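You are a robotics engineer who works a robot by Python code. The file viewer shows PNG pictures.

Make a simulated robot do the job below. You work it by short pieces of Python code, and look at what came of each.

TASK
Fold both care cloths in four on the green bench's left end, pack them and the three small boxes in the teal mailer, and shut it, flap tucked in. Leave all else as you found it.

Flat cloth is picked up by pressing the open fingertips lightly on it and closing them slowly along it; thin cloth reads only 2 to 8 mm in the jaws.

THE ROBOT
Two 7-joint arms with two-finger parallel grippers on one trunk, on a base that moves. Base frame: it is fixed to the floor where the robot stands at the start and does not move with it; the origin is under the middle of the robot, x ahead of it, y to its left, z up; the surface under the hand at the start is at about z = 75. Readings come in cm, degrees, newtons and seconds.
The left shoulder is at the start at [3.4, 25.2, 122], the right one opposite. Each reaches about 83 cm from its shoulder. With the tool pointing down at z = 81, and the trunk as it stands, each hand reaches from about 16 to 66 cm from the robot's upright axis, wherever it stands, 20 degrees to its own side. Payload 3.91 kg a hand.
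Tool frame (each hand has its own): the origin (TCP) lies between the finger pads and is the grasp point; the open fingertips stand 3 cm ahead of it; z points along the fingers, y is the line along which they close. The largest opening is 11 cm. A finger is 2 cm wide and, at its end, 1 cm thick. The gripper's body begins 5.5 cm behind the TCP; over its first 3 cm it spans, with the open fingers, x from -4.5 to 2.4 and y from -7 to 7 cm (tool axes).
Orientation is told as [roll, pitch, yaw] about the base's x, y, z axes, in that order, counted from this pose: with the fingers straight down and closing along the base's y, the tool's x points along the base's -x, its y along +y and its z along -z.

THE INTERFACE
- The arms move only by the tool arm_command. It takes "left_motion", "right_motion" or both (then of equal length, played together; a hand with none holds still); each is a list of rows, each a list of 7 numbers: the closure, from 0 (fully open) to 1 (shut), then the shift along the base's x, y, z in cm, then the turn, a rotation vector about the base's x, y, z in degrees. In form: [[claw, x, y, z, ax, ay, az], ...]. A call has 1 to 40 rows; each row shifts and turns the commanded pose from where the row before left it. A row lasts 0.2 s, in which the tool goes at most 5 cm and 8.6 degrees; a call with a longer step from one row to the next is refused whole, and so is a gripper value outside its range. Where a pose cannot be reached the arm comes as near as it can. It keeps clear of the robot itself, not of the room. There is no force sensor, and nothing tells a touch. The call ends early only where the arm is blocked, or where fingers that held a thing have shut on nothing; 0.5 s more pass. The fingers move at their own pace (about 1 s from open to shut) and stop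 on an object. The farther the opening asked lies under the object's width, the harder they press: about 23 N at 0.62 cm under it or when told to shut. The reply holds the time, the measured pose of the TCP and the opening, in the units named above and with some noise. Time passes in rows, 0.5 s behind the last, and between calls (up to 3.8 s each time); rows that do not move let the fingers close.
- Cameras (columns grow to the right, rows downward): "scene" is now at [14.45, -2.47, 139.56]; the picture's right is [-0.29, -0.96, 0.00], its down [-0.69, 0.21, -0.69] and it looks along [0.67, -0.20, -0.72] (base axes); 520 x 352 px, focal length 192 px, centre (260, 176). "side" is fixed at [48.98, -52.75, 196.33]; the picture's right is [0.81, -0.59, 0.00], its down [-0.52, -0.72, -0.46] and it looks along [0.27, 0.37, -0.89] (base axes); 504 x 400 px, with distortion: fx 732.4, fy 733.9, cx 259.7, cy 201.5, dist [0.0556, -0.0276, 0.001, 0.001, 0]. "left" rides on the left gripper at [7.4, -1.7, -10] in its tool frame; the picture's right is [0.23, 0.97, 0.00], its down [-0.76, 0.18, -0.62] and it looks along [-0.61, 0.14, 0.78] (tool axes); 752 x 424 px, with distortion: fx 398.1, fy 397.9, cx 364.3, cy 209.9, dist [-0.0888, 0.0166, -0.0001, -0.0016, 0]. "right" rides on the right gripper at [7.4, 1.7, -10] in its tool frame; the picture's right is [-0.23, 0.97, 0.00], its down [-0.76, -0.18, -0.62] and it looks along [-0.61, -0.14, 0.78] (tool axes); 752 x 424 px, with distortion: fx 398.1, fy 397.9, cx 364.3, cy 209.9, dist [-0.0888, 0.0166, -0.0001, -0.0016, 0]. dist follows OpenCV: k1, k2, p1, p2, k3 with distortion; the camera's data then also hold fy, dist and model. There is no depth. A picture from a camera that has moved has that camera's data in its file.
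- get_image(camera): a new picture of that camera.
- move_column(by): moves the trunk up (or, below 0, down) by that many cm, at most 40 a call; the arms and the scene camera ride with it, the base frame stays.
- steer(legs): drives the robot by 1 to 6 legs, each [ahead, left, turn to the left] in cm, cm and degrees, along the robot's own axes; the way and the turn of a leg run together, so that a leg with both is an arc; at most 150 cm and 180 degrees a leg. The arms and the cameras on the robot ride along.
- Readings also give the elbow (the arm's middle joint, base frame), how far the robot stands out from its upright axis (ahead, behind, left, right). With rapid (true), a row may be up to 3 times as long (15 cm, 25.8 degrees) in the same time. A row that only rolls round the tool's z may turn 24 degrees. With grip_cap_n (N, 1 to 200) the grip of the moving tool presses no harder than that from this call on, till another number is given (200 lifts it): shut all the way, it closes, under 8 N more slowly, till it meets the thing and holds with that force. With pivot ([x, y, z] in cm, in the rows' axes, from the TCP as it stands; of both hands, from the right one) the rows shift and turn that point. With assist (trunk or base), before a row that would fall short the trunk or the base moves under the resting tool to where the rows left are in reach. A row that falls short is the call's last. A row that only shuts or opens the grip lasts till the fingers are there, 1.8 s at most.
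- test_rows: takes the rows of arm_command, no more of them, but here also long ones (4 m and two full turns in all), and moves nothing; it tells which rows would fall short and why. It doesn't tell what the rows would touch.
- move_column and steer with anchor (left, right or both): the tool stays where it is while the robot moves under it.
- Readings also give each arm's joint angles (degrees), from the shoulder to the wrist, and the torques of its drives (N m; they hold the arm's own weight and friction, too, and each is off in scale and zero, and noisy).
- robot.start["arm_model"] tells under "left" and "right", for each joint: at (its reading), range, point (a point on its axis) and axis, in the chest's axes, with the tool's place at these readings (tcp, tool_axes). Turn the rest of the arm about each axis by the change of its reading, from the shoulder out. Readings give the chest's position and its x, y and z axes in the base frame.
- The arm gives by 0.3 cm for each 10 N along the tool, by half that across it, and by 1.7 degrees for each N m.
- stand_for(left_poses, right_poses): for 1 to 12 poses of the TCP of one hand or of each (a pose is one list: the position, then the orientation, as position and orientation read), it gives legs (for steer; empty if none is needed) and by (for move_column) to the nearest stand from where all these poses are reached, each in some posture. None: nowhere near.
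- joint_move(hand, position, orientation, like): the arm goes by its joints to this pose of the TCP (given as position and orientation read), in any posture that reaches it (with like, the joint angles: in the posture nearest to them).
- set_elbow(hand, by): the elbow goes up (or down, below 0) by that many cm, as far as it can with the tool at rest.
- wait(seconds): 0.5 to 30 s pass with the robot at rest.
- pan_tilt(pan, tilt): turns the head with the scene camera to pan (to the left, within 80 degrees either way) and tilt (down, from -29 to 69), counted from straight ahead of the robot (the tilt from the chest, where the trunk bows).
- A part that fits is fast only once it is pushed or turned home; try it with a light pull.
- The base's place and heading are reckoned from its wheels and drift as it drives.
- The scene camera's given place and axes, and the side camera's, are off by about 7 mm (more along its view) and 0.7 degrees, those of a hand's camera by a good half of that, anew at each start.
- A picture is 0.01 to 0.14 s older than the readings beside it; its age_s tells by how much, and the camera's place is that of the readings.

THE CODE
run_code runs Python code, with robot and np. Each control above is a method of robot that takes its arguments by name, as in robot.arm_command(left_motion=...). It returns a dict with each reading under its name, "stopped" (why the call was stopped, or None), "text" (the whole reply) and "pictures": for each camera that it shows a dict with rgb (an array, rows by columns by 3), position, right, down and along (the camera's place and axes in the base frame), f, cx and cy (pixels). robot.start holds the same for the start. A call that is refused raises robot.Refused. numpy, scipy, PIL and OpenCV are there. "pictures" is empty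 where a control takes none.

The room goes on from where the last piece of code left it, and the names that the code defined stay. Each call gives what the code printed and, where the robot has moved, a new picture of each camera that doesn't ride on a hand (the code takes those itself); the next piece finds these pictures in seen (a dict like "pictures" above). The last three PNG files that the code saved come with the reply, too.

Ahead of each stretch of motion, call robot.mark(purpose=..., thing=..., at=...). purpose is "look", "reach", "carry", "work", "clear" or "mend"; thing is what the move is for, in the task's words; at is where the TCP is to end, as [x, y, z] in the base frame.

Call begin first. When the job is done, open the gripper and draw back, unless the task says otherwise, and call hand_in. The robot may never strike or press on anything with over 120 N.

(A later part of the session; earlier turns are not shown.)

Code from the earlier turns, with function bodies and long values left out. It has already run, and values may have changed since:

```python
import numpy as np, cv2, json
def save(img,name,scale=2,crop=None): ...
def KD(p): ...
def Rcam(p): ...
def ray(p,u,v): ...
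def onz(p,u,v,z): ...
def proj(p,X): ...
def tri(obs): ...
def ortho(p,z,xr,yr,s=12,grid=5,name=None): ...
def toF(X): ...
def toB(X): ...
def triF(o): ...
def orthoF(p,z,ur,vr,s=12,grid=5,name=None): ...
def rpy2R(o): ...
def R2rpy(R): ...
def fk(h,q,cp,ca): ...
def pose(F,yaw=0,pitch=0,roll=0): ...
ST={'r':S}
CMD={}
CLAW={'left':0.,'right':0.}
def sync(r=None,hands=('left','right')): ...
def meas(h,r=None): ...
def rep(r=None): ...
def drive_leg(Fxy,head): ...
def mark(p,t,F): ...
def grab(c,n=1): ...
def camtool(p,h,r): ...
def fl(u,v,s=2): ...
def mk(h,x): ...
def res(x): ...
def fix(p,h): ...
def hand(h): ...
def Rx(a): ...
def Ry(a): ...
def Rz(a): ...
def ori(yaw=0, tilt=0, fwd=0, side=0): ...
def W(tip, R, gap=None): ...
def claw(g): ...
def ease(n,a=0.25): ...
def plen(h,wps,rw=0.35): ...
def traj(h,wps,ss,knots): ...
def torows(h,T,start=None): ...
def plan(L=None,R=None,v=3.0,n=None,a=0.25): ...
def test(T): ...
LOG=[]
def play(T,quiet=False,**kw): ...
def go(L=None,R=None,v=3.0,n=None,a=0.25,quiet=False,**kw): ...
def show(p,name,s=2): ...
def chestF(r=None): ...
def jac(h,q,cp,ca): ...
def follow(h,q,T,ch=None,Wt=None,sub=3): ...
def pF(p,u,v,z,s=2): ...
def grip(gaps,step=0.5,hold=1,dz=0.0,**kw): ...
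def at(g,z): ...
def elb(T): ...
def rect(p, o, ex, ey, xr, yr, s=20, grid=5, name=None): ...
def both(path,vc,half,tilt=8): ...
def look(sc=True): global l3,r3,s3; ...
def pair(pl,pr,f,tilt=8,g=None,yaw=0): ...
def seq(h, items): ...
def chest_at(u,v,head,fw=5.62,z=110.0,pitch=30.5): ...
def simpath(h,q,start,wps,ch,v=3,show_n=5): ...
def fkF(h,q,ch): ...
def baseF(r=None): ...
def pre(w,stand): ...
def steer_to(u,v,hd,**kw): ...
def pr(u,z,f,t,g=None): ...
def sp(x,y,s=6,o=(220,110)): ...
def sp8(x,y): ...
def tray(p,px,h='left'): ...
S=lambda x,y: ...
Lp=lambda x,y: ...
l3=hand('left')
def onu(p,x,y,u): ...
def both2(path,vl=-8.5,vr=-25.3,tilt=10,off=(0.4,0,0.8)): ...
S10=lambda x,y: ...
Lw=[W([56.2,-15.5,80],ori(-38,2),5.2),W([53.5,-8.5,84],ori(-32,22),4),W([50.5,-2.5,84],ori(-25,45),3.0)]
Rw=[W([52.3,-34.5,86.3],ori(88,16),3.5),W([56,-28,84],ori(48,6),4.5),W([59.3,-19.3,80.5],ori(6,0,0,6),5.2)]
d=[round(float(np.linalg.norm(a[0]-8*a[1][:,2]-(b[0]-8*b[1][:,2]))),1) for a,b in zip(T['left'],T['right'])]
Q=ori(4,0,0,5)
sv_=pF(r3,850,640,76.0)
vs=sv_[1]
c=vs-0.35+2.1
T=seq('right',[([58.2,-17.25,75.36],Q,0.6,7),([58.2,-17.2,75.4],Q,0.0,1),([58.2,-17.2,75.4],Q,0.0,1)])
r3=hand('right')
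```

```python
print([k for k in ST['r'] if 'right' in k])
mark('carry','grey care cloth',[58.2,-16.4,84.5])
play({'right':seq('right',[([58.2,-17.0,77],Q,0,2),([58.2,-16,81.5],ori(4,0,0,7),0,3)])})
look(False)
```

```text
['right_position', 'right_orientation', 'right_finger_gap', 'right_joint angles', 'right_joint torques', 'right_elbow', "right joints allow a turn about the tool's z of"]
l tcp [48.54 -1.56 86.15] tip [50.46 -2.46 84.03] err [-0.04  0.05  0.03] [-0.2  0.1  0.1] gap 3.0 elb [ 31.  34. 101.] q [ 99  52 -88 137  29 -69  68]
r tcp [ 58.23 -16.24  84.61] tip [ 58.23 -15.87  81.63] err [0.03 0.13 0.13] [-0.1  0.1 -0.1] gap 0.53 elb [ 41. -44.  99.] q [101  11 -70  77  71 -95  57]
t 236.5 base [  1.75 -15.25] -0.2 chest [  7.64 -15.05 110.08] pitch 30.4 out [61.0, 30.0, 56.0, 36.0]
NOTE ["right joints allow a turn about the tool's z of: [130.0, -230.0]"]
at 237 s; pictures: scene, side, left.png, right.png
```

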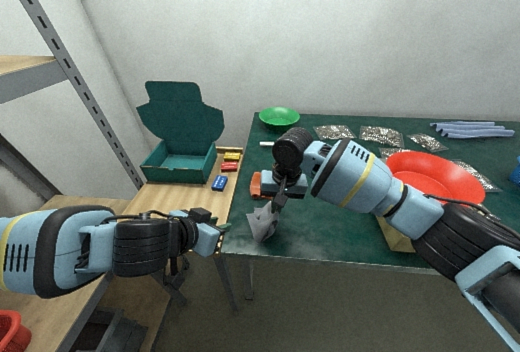

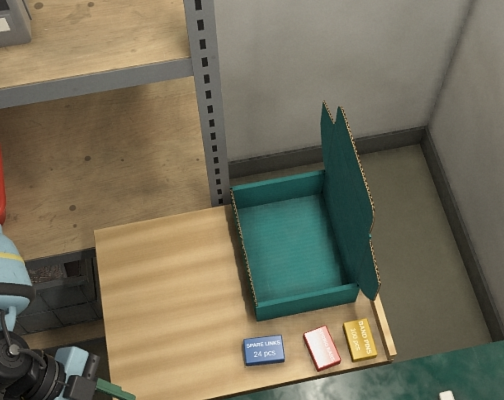

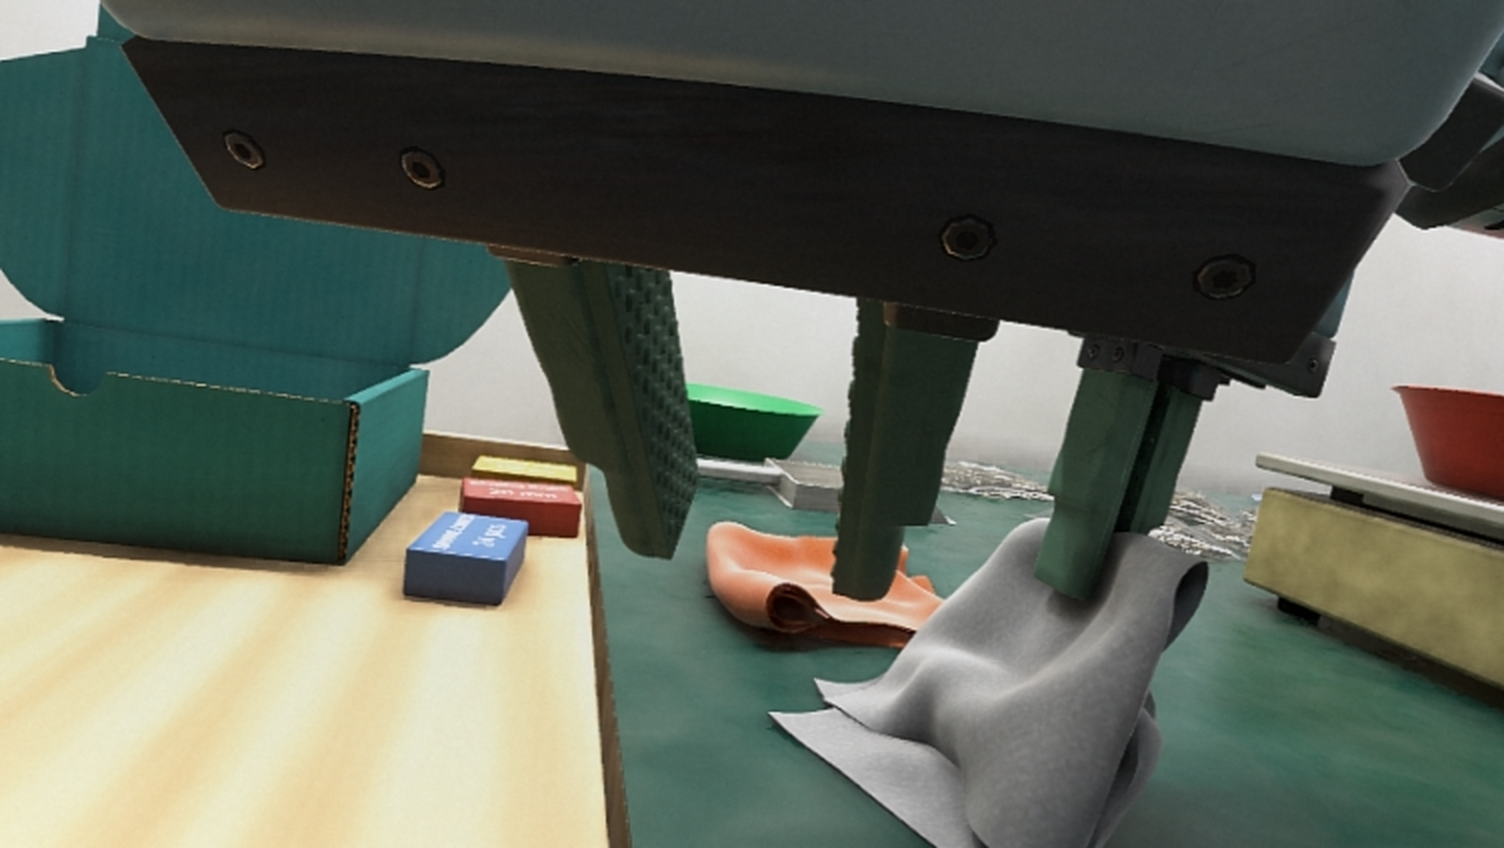

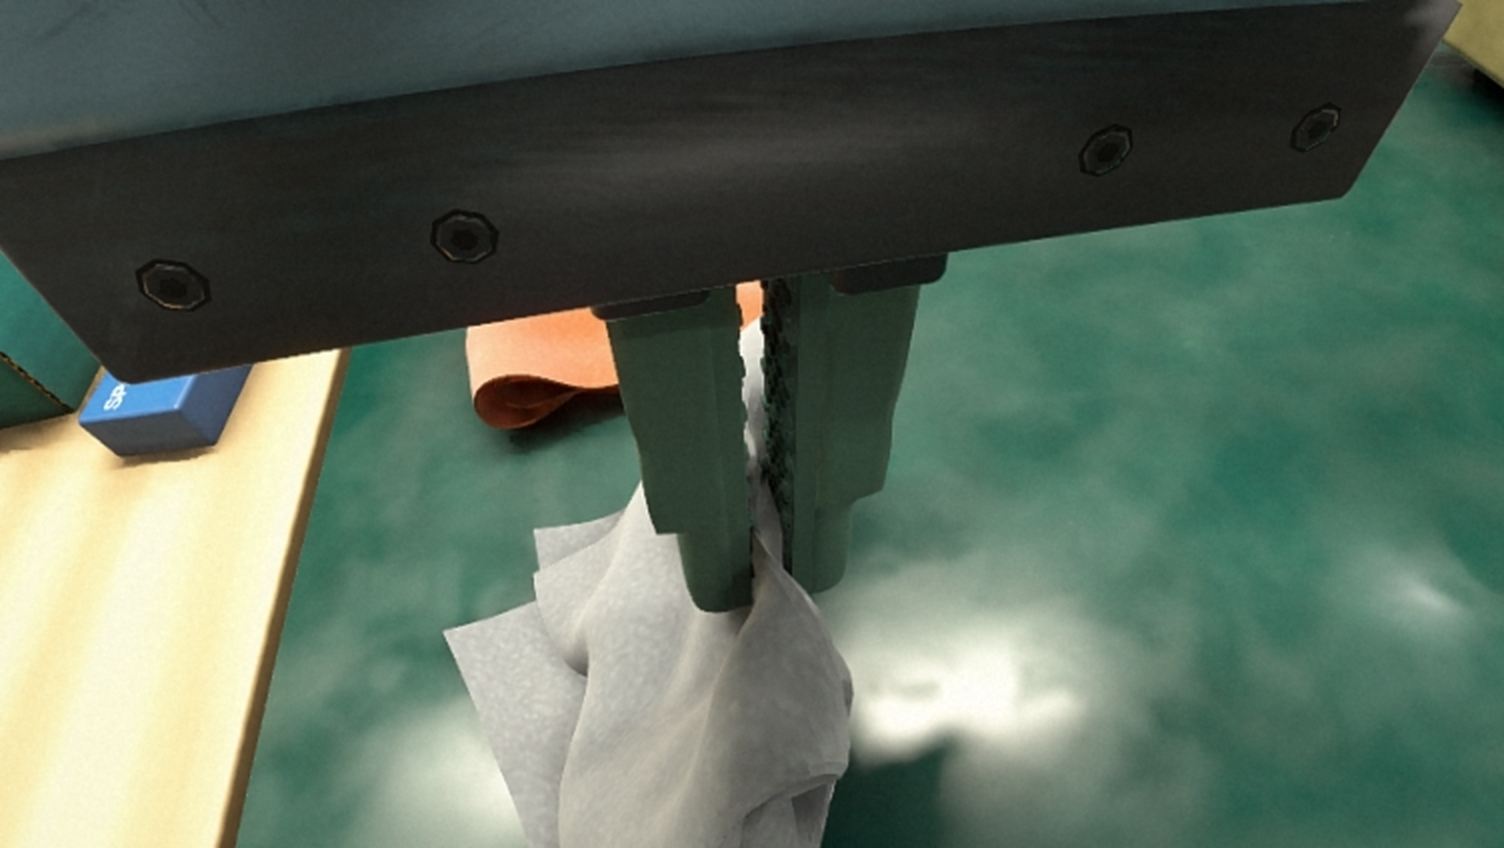

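```python
for nm,a,b in[('D',(445,632),(769,713)),('A',(534,529),(815,679)),('B',(535,573),(823,700))]:
    print(nm,pF(r3,*a,75.5).round(1),*[np.round(x,1) for x in triF([(r3,*fl(*a)),(l3,*fl(*b))])])
ll=fix(grab('left',3),'left'); a=ll['rgb'][::-1,::-1].astype(float)[245:424,370:630]; save(np.clip((a-10)*1.4,0,255).astype(np.uint8),'left.png',5.5)
s3=grab('scene',4); save(np.clip((s3['rgb'][185:255,230:310].astype(float)-10)*1.5,0,255).astype(np.uint8),'scene.png',10)
```

```text
D [61.2 -6.8 75.5] [61.3 -6.7 74.7] [0.4 0.4]
A [64.  -9.2 75.5] [64.  -9.3 74.8] [0.4 0.4]
B [62.5 -9.3 75.5] [62.7 -9.3 74.5] [0.4 0.4]
at 237 s; pictures: left.png, scene.png
```

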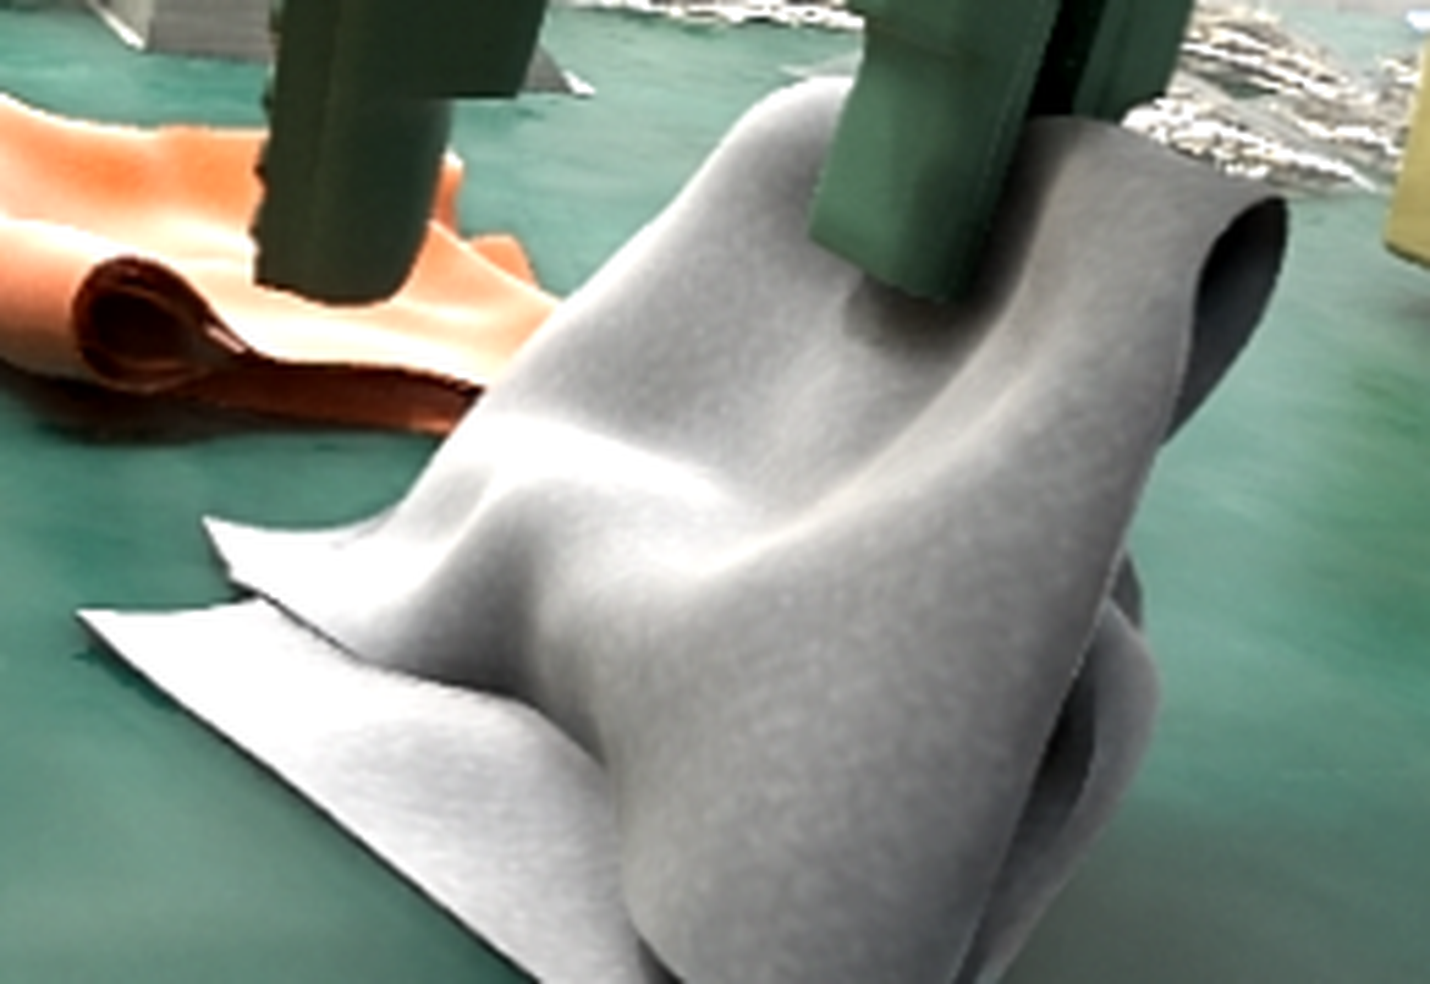

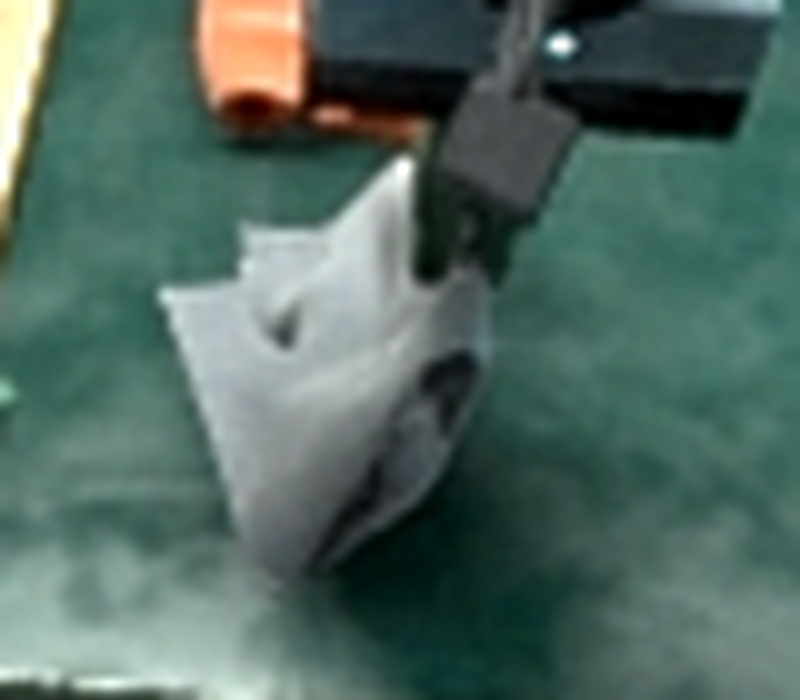

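```python
mark('carry','grey care cloth',[58,-15,91])
go(None,[W([58,-13.5,85],ori(3,0,0,10),0),W([58,-13.5,88],ori(2,0,0,12),0)],v=2.2)
look(False); s3=grab('scene',2); save(np.clip((s3['rgb'][165:255,225:315].astype(float)-10)*1.5,0,255).astype(np.uint8),'scene.png',10)
```

```text
l tcp [48.54 -1.56 86.15] tip [50.46 -2.47 84.03] err [-0.04  0.04  0.03] [-0.2  0.1  0.1] gap 3.0 elb [ 31.  34. 101.] q [ 99  52 -88 137  29 -69  68]
r tcp [ 58.02 -14.05  91.  ] tip [ 58.02 -13.42  88.07] err [0.02 0.07 0.07] [ 0.2 -0.1 -0.1] gap 0.53 elb [ 42. -43. 101.] q [104   9 -64  78  74 -97  61]
t 238.1 base [  1.75 -15.25] -0.2 chest [  7.65 -15.06 110.08] pitch 30.4 out [61.0, 30.0, 56.0, 35.0]
NOTE ["right joints allow a turn about the tool's z of: [120.0, -230.0]"]
at 239 s; pictures: scene, side, left.png, right.png, scene.png
```

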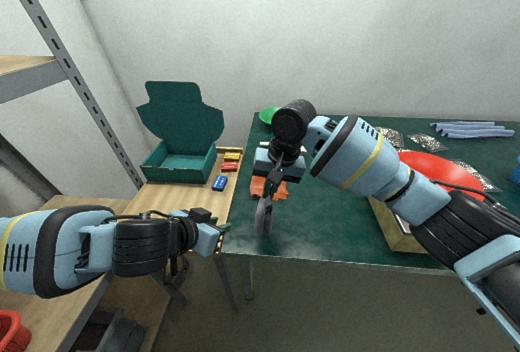

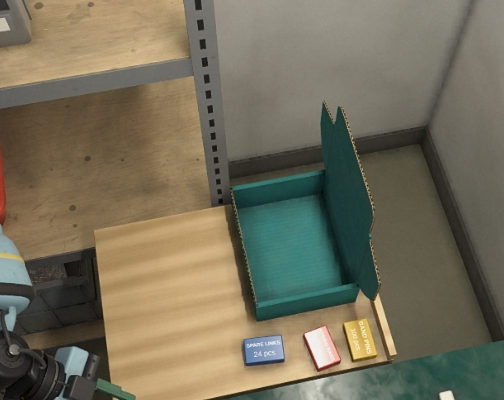

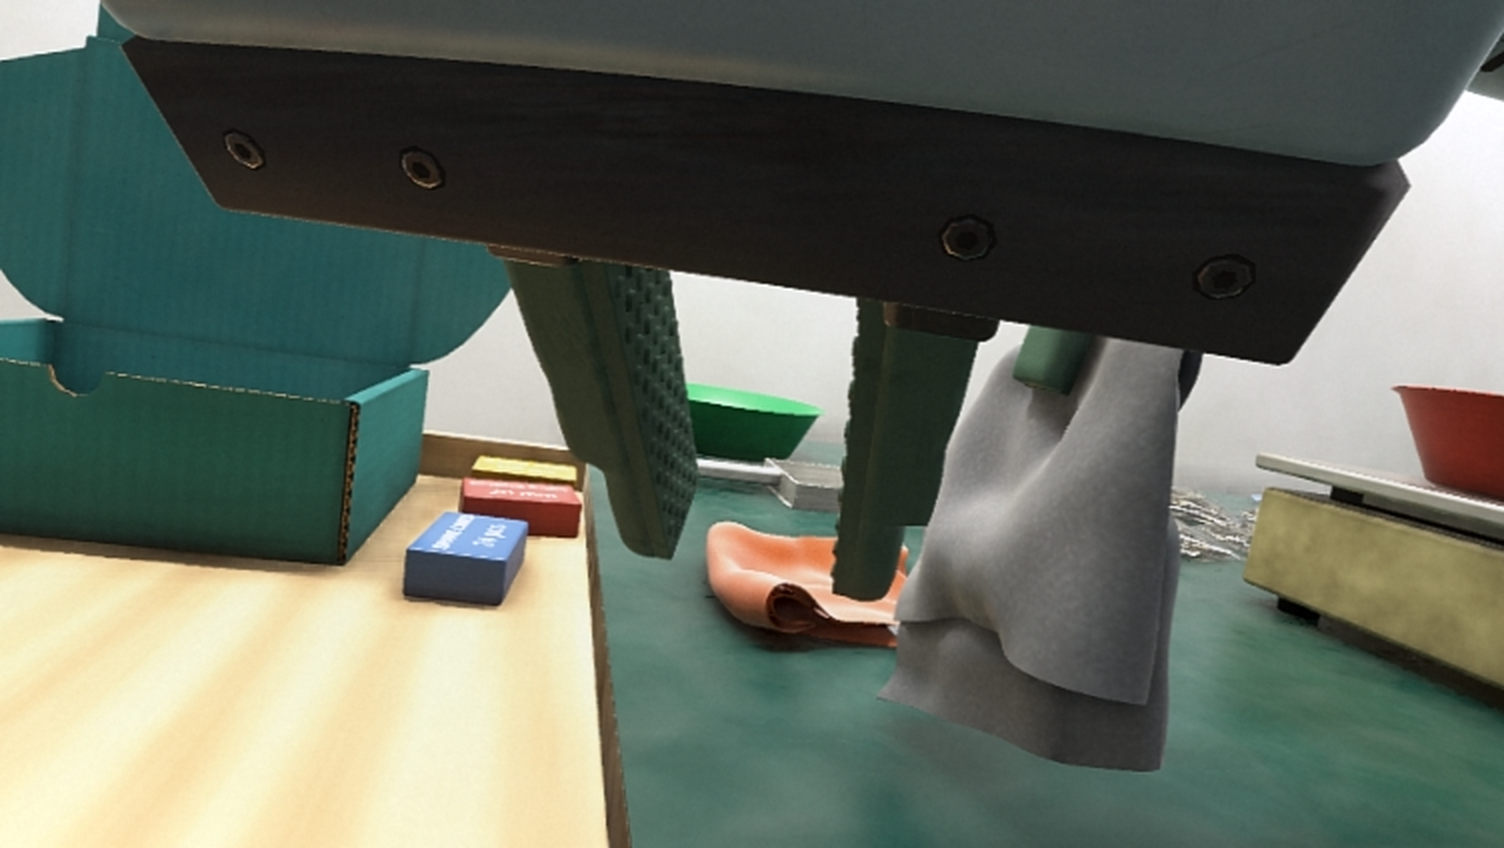

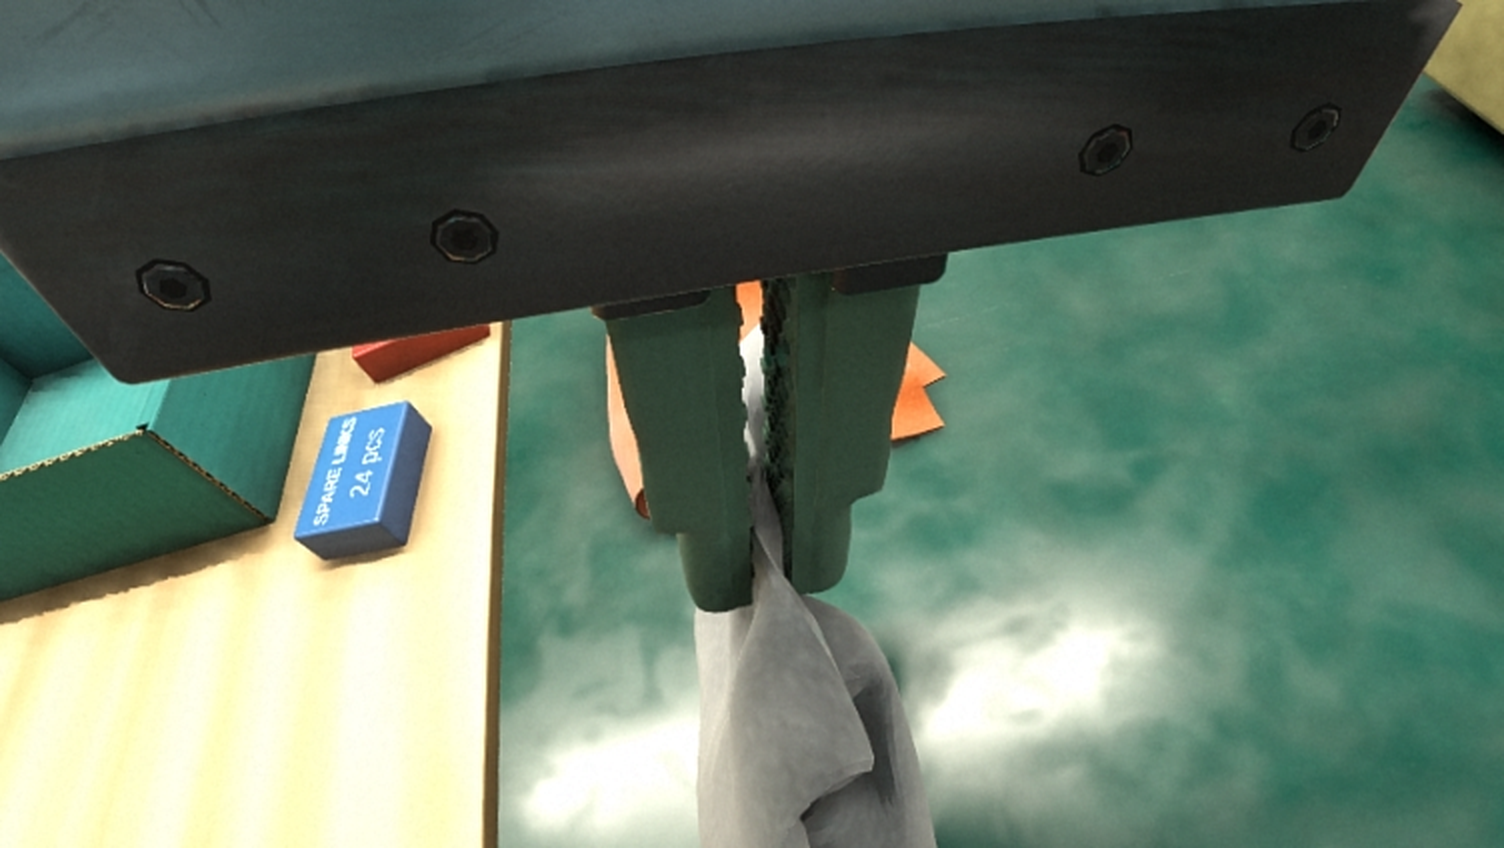

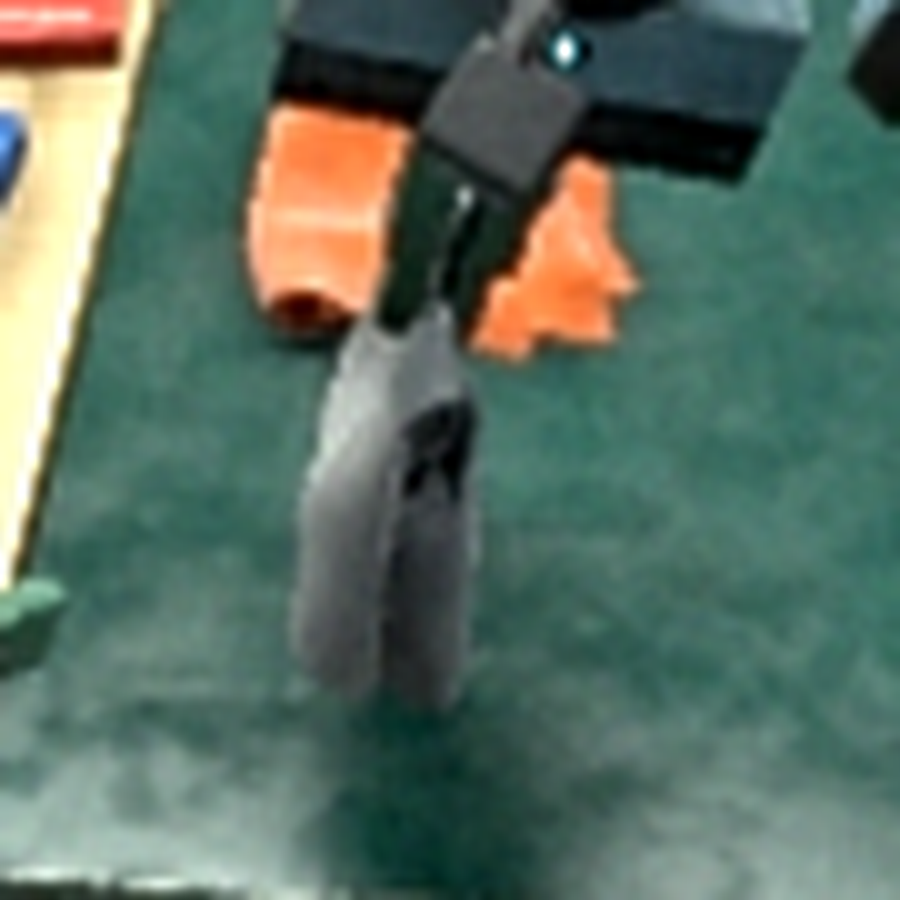

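```python
mark('carry','grey care cloth',[58,-16,99])
go(None,[W([58,-14.5,96],ori(-6,0,0,18),0)],v=3,quiet=True)
r=robot.set_elbow(hand='left',by=-17); ST['r']=r; rep(); print(r['stopped']); print(r['text'][:300])
S2=(23,-5,30)
b0,h0=baseF()
for nm,X in [('l elbow',toF(r['left_elbow'])),('l tip',CMD['left'][0]+3*CMD['left'][1][:,2]),('r elbow',toF(r['right_elbow'])),('r tip',CMD['right'][0]+3*CMD['right'][1][:,2])]:
    rel=Rz(-h0)@(X-b0); print(nm,X.round(1),[ (b0+(np.array([S2[0],S2[1],0])-b0)*s+Rz(h0+(S2[2]-h0)*s)@rel).round(0) for s in(0.5,1)])
print(drive_leg(S2[:2],S2[2]))
```

```text
NOTE ["right joints allow a turn about the tool's z of: [100.0, -240.0]"]
l tcp [48.58 -1.53 86.1 ] tip [50.5  -2.43 83.98] err [ 0.    0.08 -0.02] [-0.1 -0.1  0. ] gap 3.0 elb [23. 27. 84.] q [ 54  34 -38 137  25 -87  33]
r tcp [ 58.07 -15.33  98.92] tip [ 58.08 -14.4   96.07] err [0.07 0.1  0.07] [-0.  -0.1 -0.1] gap 0.5 elb [ 42. -44. 104.] q [ 109   11  -58   80   81 -101   70]
t 242.0 base [  1.75 -15.25] -0.2 chest [  7.65 -15.07 110.01] pitch 30.5 out [61.0, 30.0, 50.0, 37.0]
None
time_s: 242.0
left_position: [43.94, -20.77, 86.1]
left_orientation: [-0.1, -45.1, -48.4]
left_finger_gap: 3.0
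left_joint angles: [54.5, 34.1, -37.5, 136.9, 24.8, -87.0, 32.7]
left_joint torques: [10.48, 4.04, 6.1, 3.66, -0.57, 0.75, -0.14]
left_elbow: [32.2, 15.79, 83.9]
right_position: [47.14, -37
l elbow [23.2 27.3 83.9] [array([22., 37., 84.]), array([20., 43., 84.])]
l tip [50.5 -2.5 84. ] [array([56., 15., 84.]), array([59., 31., 84.])]
r elbow [ 42.1 -44.3 104. ] [array([ 59., -28., 104.]), array([ 73., -10., 104.])]
r tip [ 58.  -14.5  96. ] [array([66.,  5., 96.]), array([71., 24., 96.])]
[23.445903683607636, 4.490731713953143, 30.2]
at 242 s; pictures: scene, side
```

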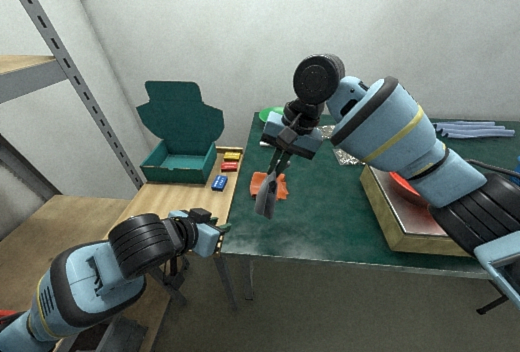

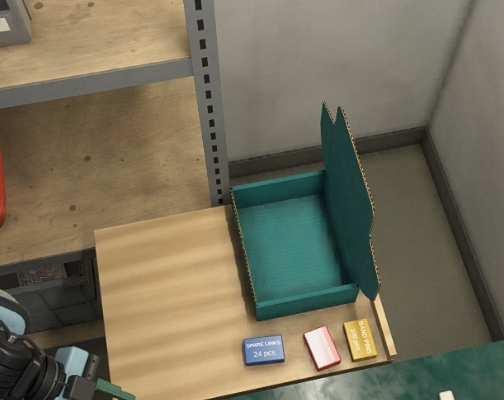

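```python
rep()
sd=grab('side',2); s3=grab('scene',2)
save(sd['rgb'],'side.png',3,(0,100,260,400)); save(s3['rgb'],'scene.png',5,(0,200,200,352))
olds=[(i,L['pictures']['scene']) for i,L in enumerate(LOG) if 'pictures' in L and 'scene' in L['pictures']]
print(len(LOG),len(olds),list(robot.start['pictures'].keys()))
p0=robot.start['pictures']['scene']; save(p0['rgb'],'start.png',2.5)
```

```text
l tcp [48.58 -1.53 86.1 ] tip [50.5  -2.43 83.98] err [ 0.    0.08 -0.02] [-0.1 -0.1  0. ] gap 3.0 elb [23. 27. 84.] q [ 54  34 -38 137  25 -87  33]
r tcp [ 58.07 -15.33  98.92] tip [ 58.08 -14.4   96.07] err [0.07 0.1  0.07] [-0.  -0.1 -0.1] gap 0.5 elb [ 42. -44. 104.] q [ 109   11  -58   80   81 -101   70]
t 242.0 base [  1.75 -15.25] -0.2 chest [  7.65 -15.07 110.01] pitch 30.5 out [61.0, 30.0, 50.0, 37.0]
81 0 ['scene', 'right', 'left', 'side']
at 242 s; pictures: side.png, scene.png, start.png
```

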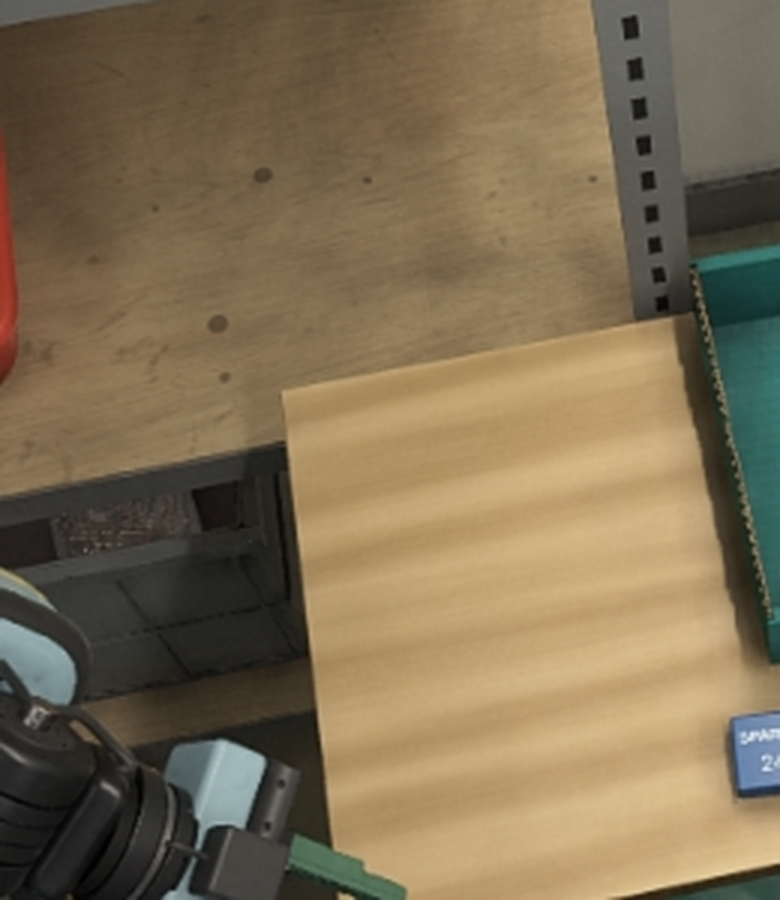

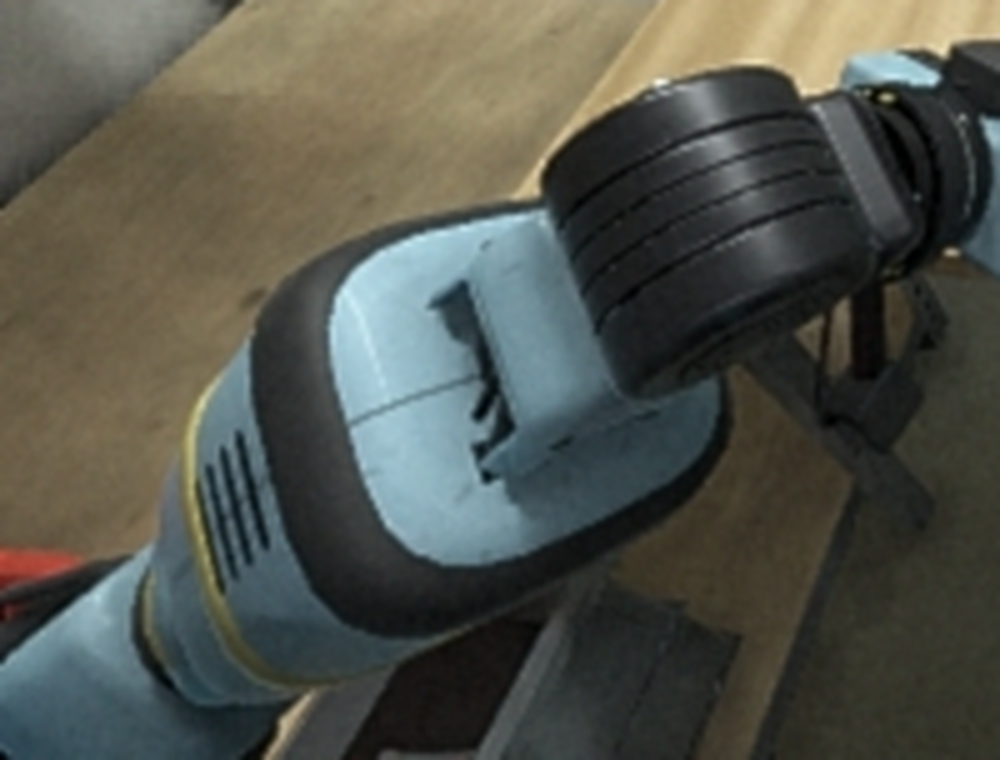

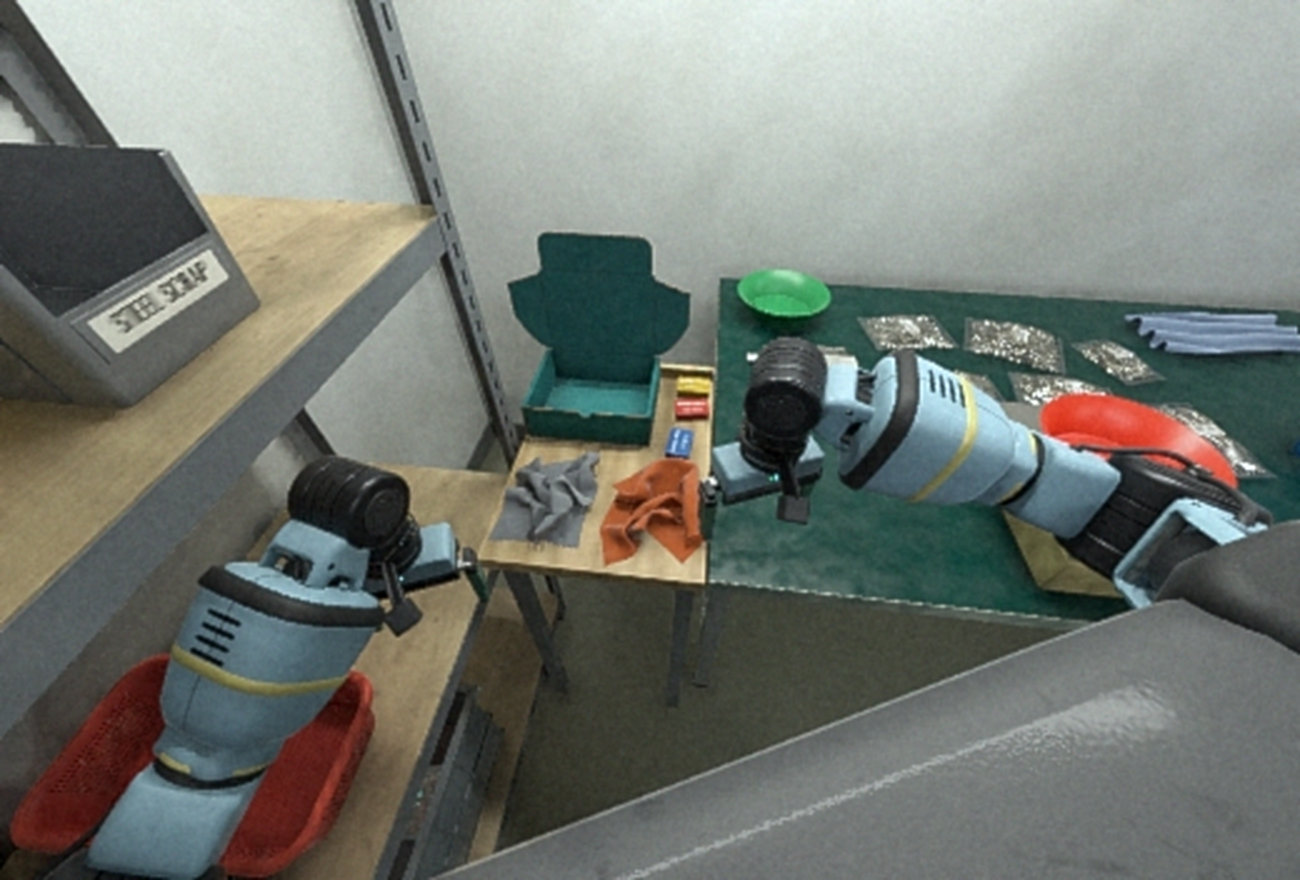

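```python
a=((368-0.75)/2.5,(685-0.75)/2.5); b=((14-1)/3,100+(325-1)/3)
print('rim corner',triF([(p0,*a),(sd,*b)]))
for z in(72,75,78): print(z,[toF(onz(p0,(x-0.75)/2.5,(y-0.75)/2.5,z)).round(0) for x,y in[(368,685),(320,830),(285,868),(165,655),(15,830)]])
print('start elbow',toF(robot.start['left_elbow']).round(1),'tcp',toF(robot.start['left_position']).round(1))
print('shelf edge',[toF(onz(p0,(x-0.75)/2.5,(y-0.75)/2.5,67)).round(0) for x,y in[(478,600),(385,860)]])
# swivel circle of the left elbow, relative to the base
q=ST['r']['left_joint angles']; o=follow('left',q,[(CMD['left'][0],CMD['left'][1],CLAW['left'])]); P=o[-1][1]; print([np.round(x,1) for x in P])
```

```text
rim corner (array([31.48, 46.1 , 67.34]), [0.49, 0.49])
72 [array([30., 43., 72.]), array([16., 40., 72.]), array([12., 42., 72.]), array([31., 72., 72.]), array([12., 74., 72.])]
75 [array([30., 41., 75.]), array([16., 39., 75.]), array([12., 40., 75.]), array([30., 69., 75.]), array([12., 70., 75.])]
78 [array([29., 39., 78.]), array([16., 37., 78.]), array([12., 39., 78.]), array([29., 66., 78.]), array([12., 67., 78.])]
start elbow [ 7.5 38.  95. ] tcp [36.  32.5 86. ]
shelf edge [array([45., 35., 67.]), array([14., 34., 67.])]
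[array([  9.4,   3.1, 109. ]), array([  9.4,  10.1, 109. ]), array([ 12.8,  15.7, 101.4]), array([23.3, 27.2, 83.9]), array([29.3, 19.8, 87.9]), array([36.4,  4.1, 99.6]), array([39.9,  2.4, 95.7])]
at 242 s; pictures: none, as the robot has not moved
```

```python
mark('carry','grey care cloth',[71,23,99])
r=robot.set_elbow(hand='left',by=6); ST['r']=r; print(toF(r['left_elbow']).round(1),r['stopped'])
r=steer_to(23,-5,30); print(r['stopped']); sync()
r=robot.pan_tilt(pan=-8,tilt=36); ST['r']=r; rep()
look(False)
```

```text
[26.  31.3 89.1] None
leg [23.4  4.5 30.2]
STOPPED: stopped in leg 1: the robot was blocked (the scanner: something stands in the base's way); the commanded pose is now the measured one
l tcp [56.85 28.94 86.1 ] tip [58.97 29.08 83.98] err [-0.1  -0.12 -0.02] [-0.1 -0.1  0.1] gap 3.0 elb [21. 47. 89.] q [ 66  43 -51 137  28 -81  45]
r tcp [71.84 21.44 98.94] tip [71.39 22.26 96.09] err [-0.03 -0.04  0.09] [0.1 0.1 0. ] gap 0.53 elb [ 72. -12. 104.] q [ 109   11  -58   80   81 -101   70]
t 249.4 base [22.48 -5.46] 28.6 chest [ 27.58  -2.63 109.96] pitch 30.5 out [61.0, 30.0, 54.0, 37.0]
stopped in leg 1: the robot was blocked (the scanner: something stands in the base's way); the commanded pose is now the measured one
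l tcp [56.85 28.94 86.1 ] tip [58.97 29.08 83.98] err [0. 0. 0.] [0. 0. 0.] gap 3.0 elb [21. 47. 89.] q [ 66  43 -51 137  28 -81  45]
r tcp [71.83 21.44 98.94] tip [71.38 22.26 96.09] err [-0.01 -0.    0.  ] [0. 0. 0.] gap 0.53 elb [ 72. -12. 104.] q [ 109   11  -58   80   81 -101   70]
t 250.8 base [22.48 -5.46] 28.6 chest [ 27.58  -2.63 109.96] pitch 30.5 out [61.0, 30.0, 54.0, 37.0]
at 251 s; pictures: scene, side, left.png, right.png
```

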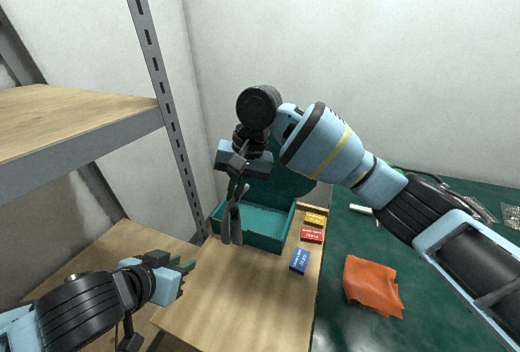

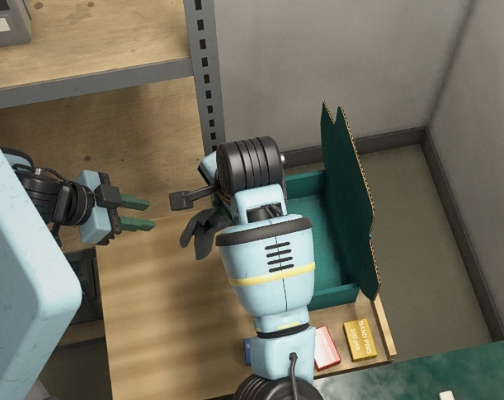

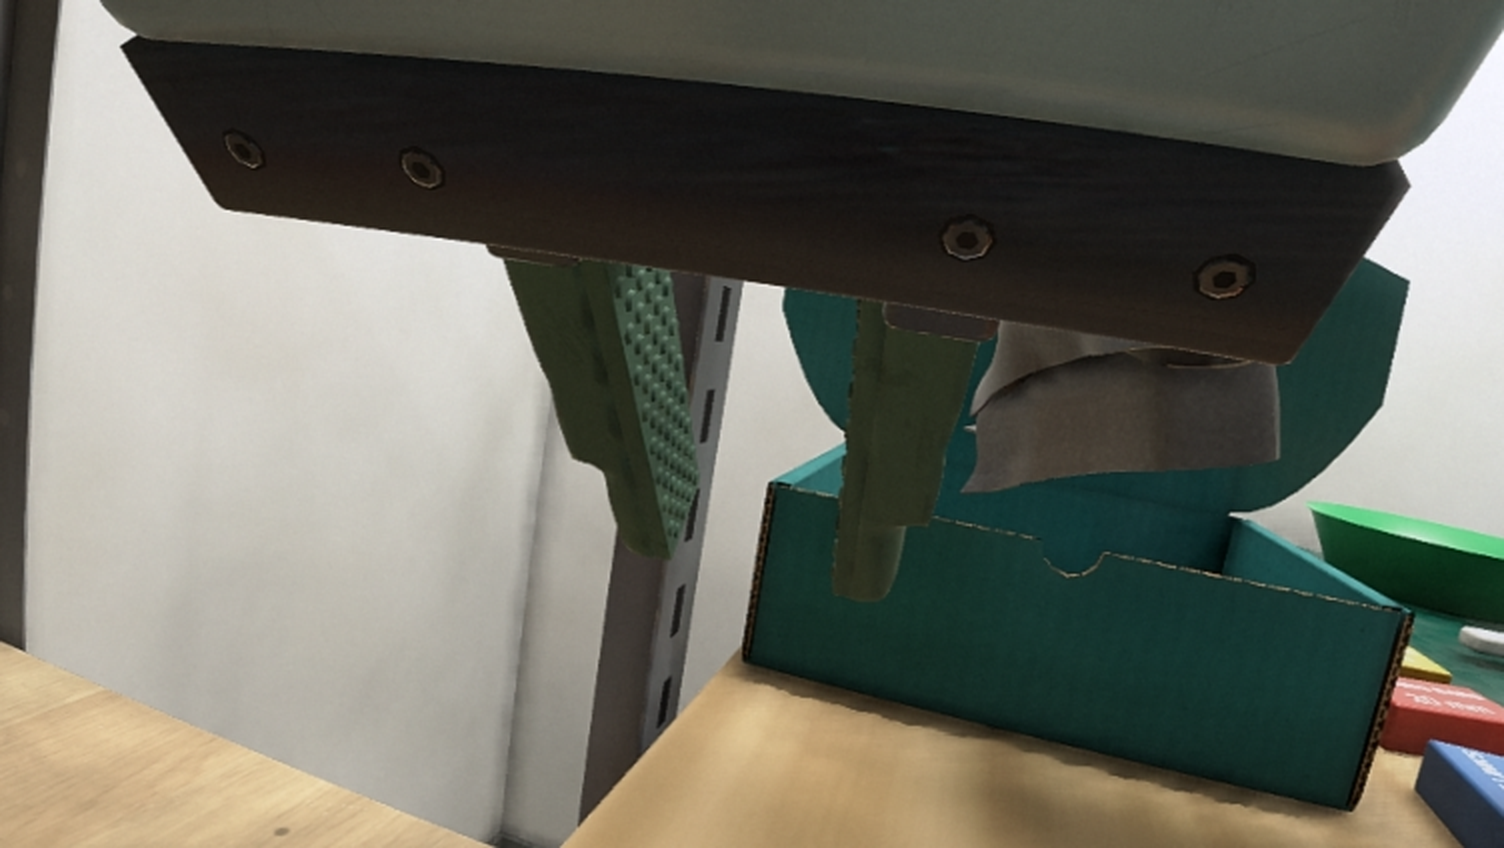

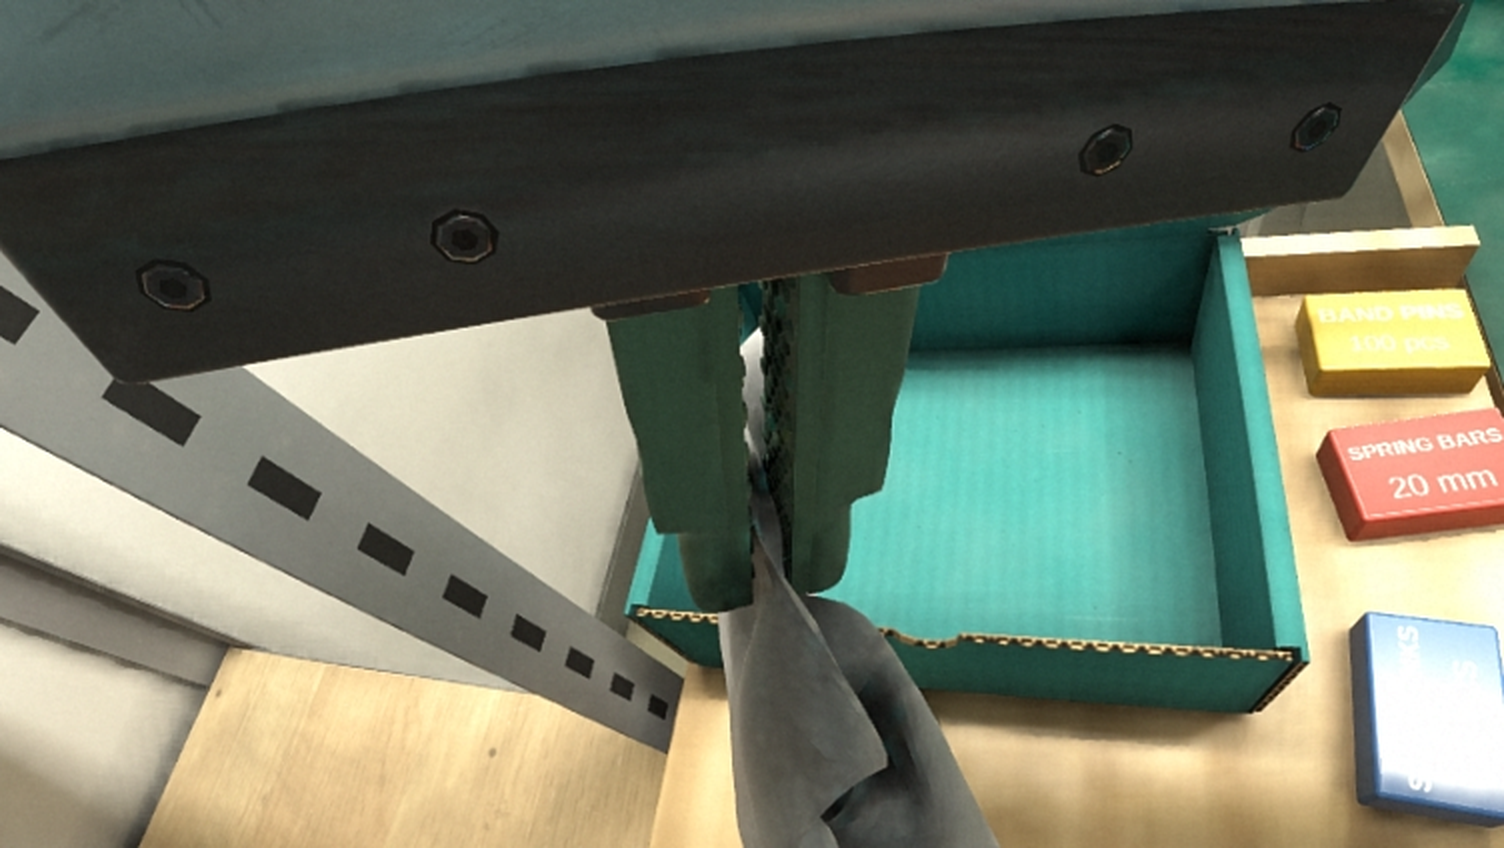

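```python
import inspect
rep()
look(True)
```

```text
l tcp [56.85 28.94 86.1 ] tip [58.97 29.08 83.98] err [0. 0. 0.] [0. 0. 0.] gap 3.0 elb [21. 47. 89.] q [ 66  43 -51 137  28 -81  45]
r tcp [71.83 21.44 98.94] tip [71.38 22.26 96.09] err [-0.01 -0.    0.  ] [0. 0. 0.] gap 0.53 elb [ 72. -12. 104.] q [ 109   11  -58   80   81 -101   70]
t 250.8 base [22.48 -5.46] 28.6 chest [ 27.58  -2.63 109.96] pitch 30.5 out [61.0, 30.0, 54.0, 37.0]
at 251 s; pictures: left.png, right.png, scene.png
```

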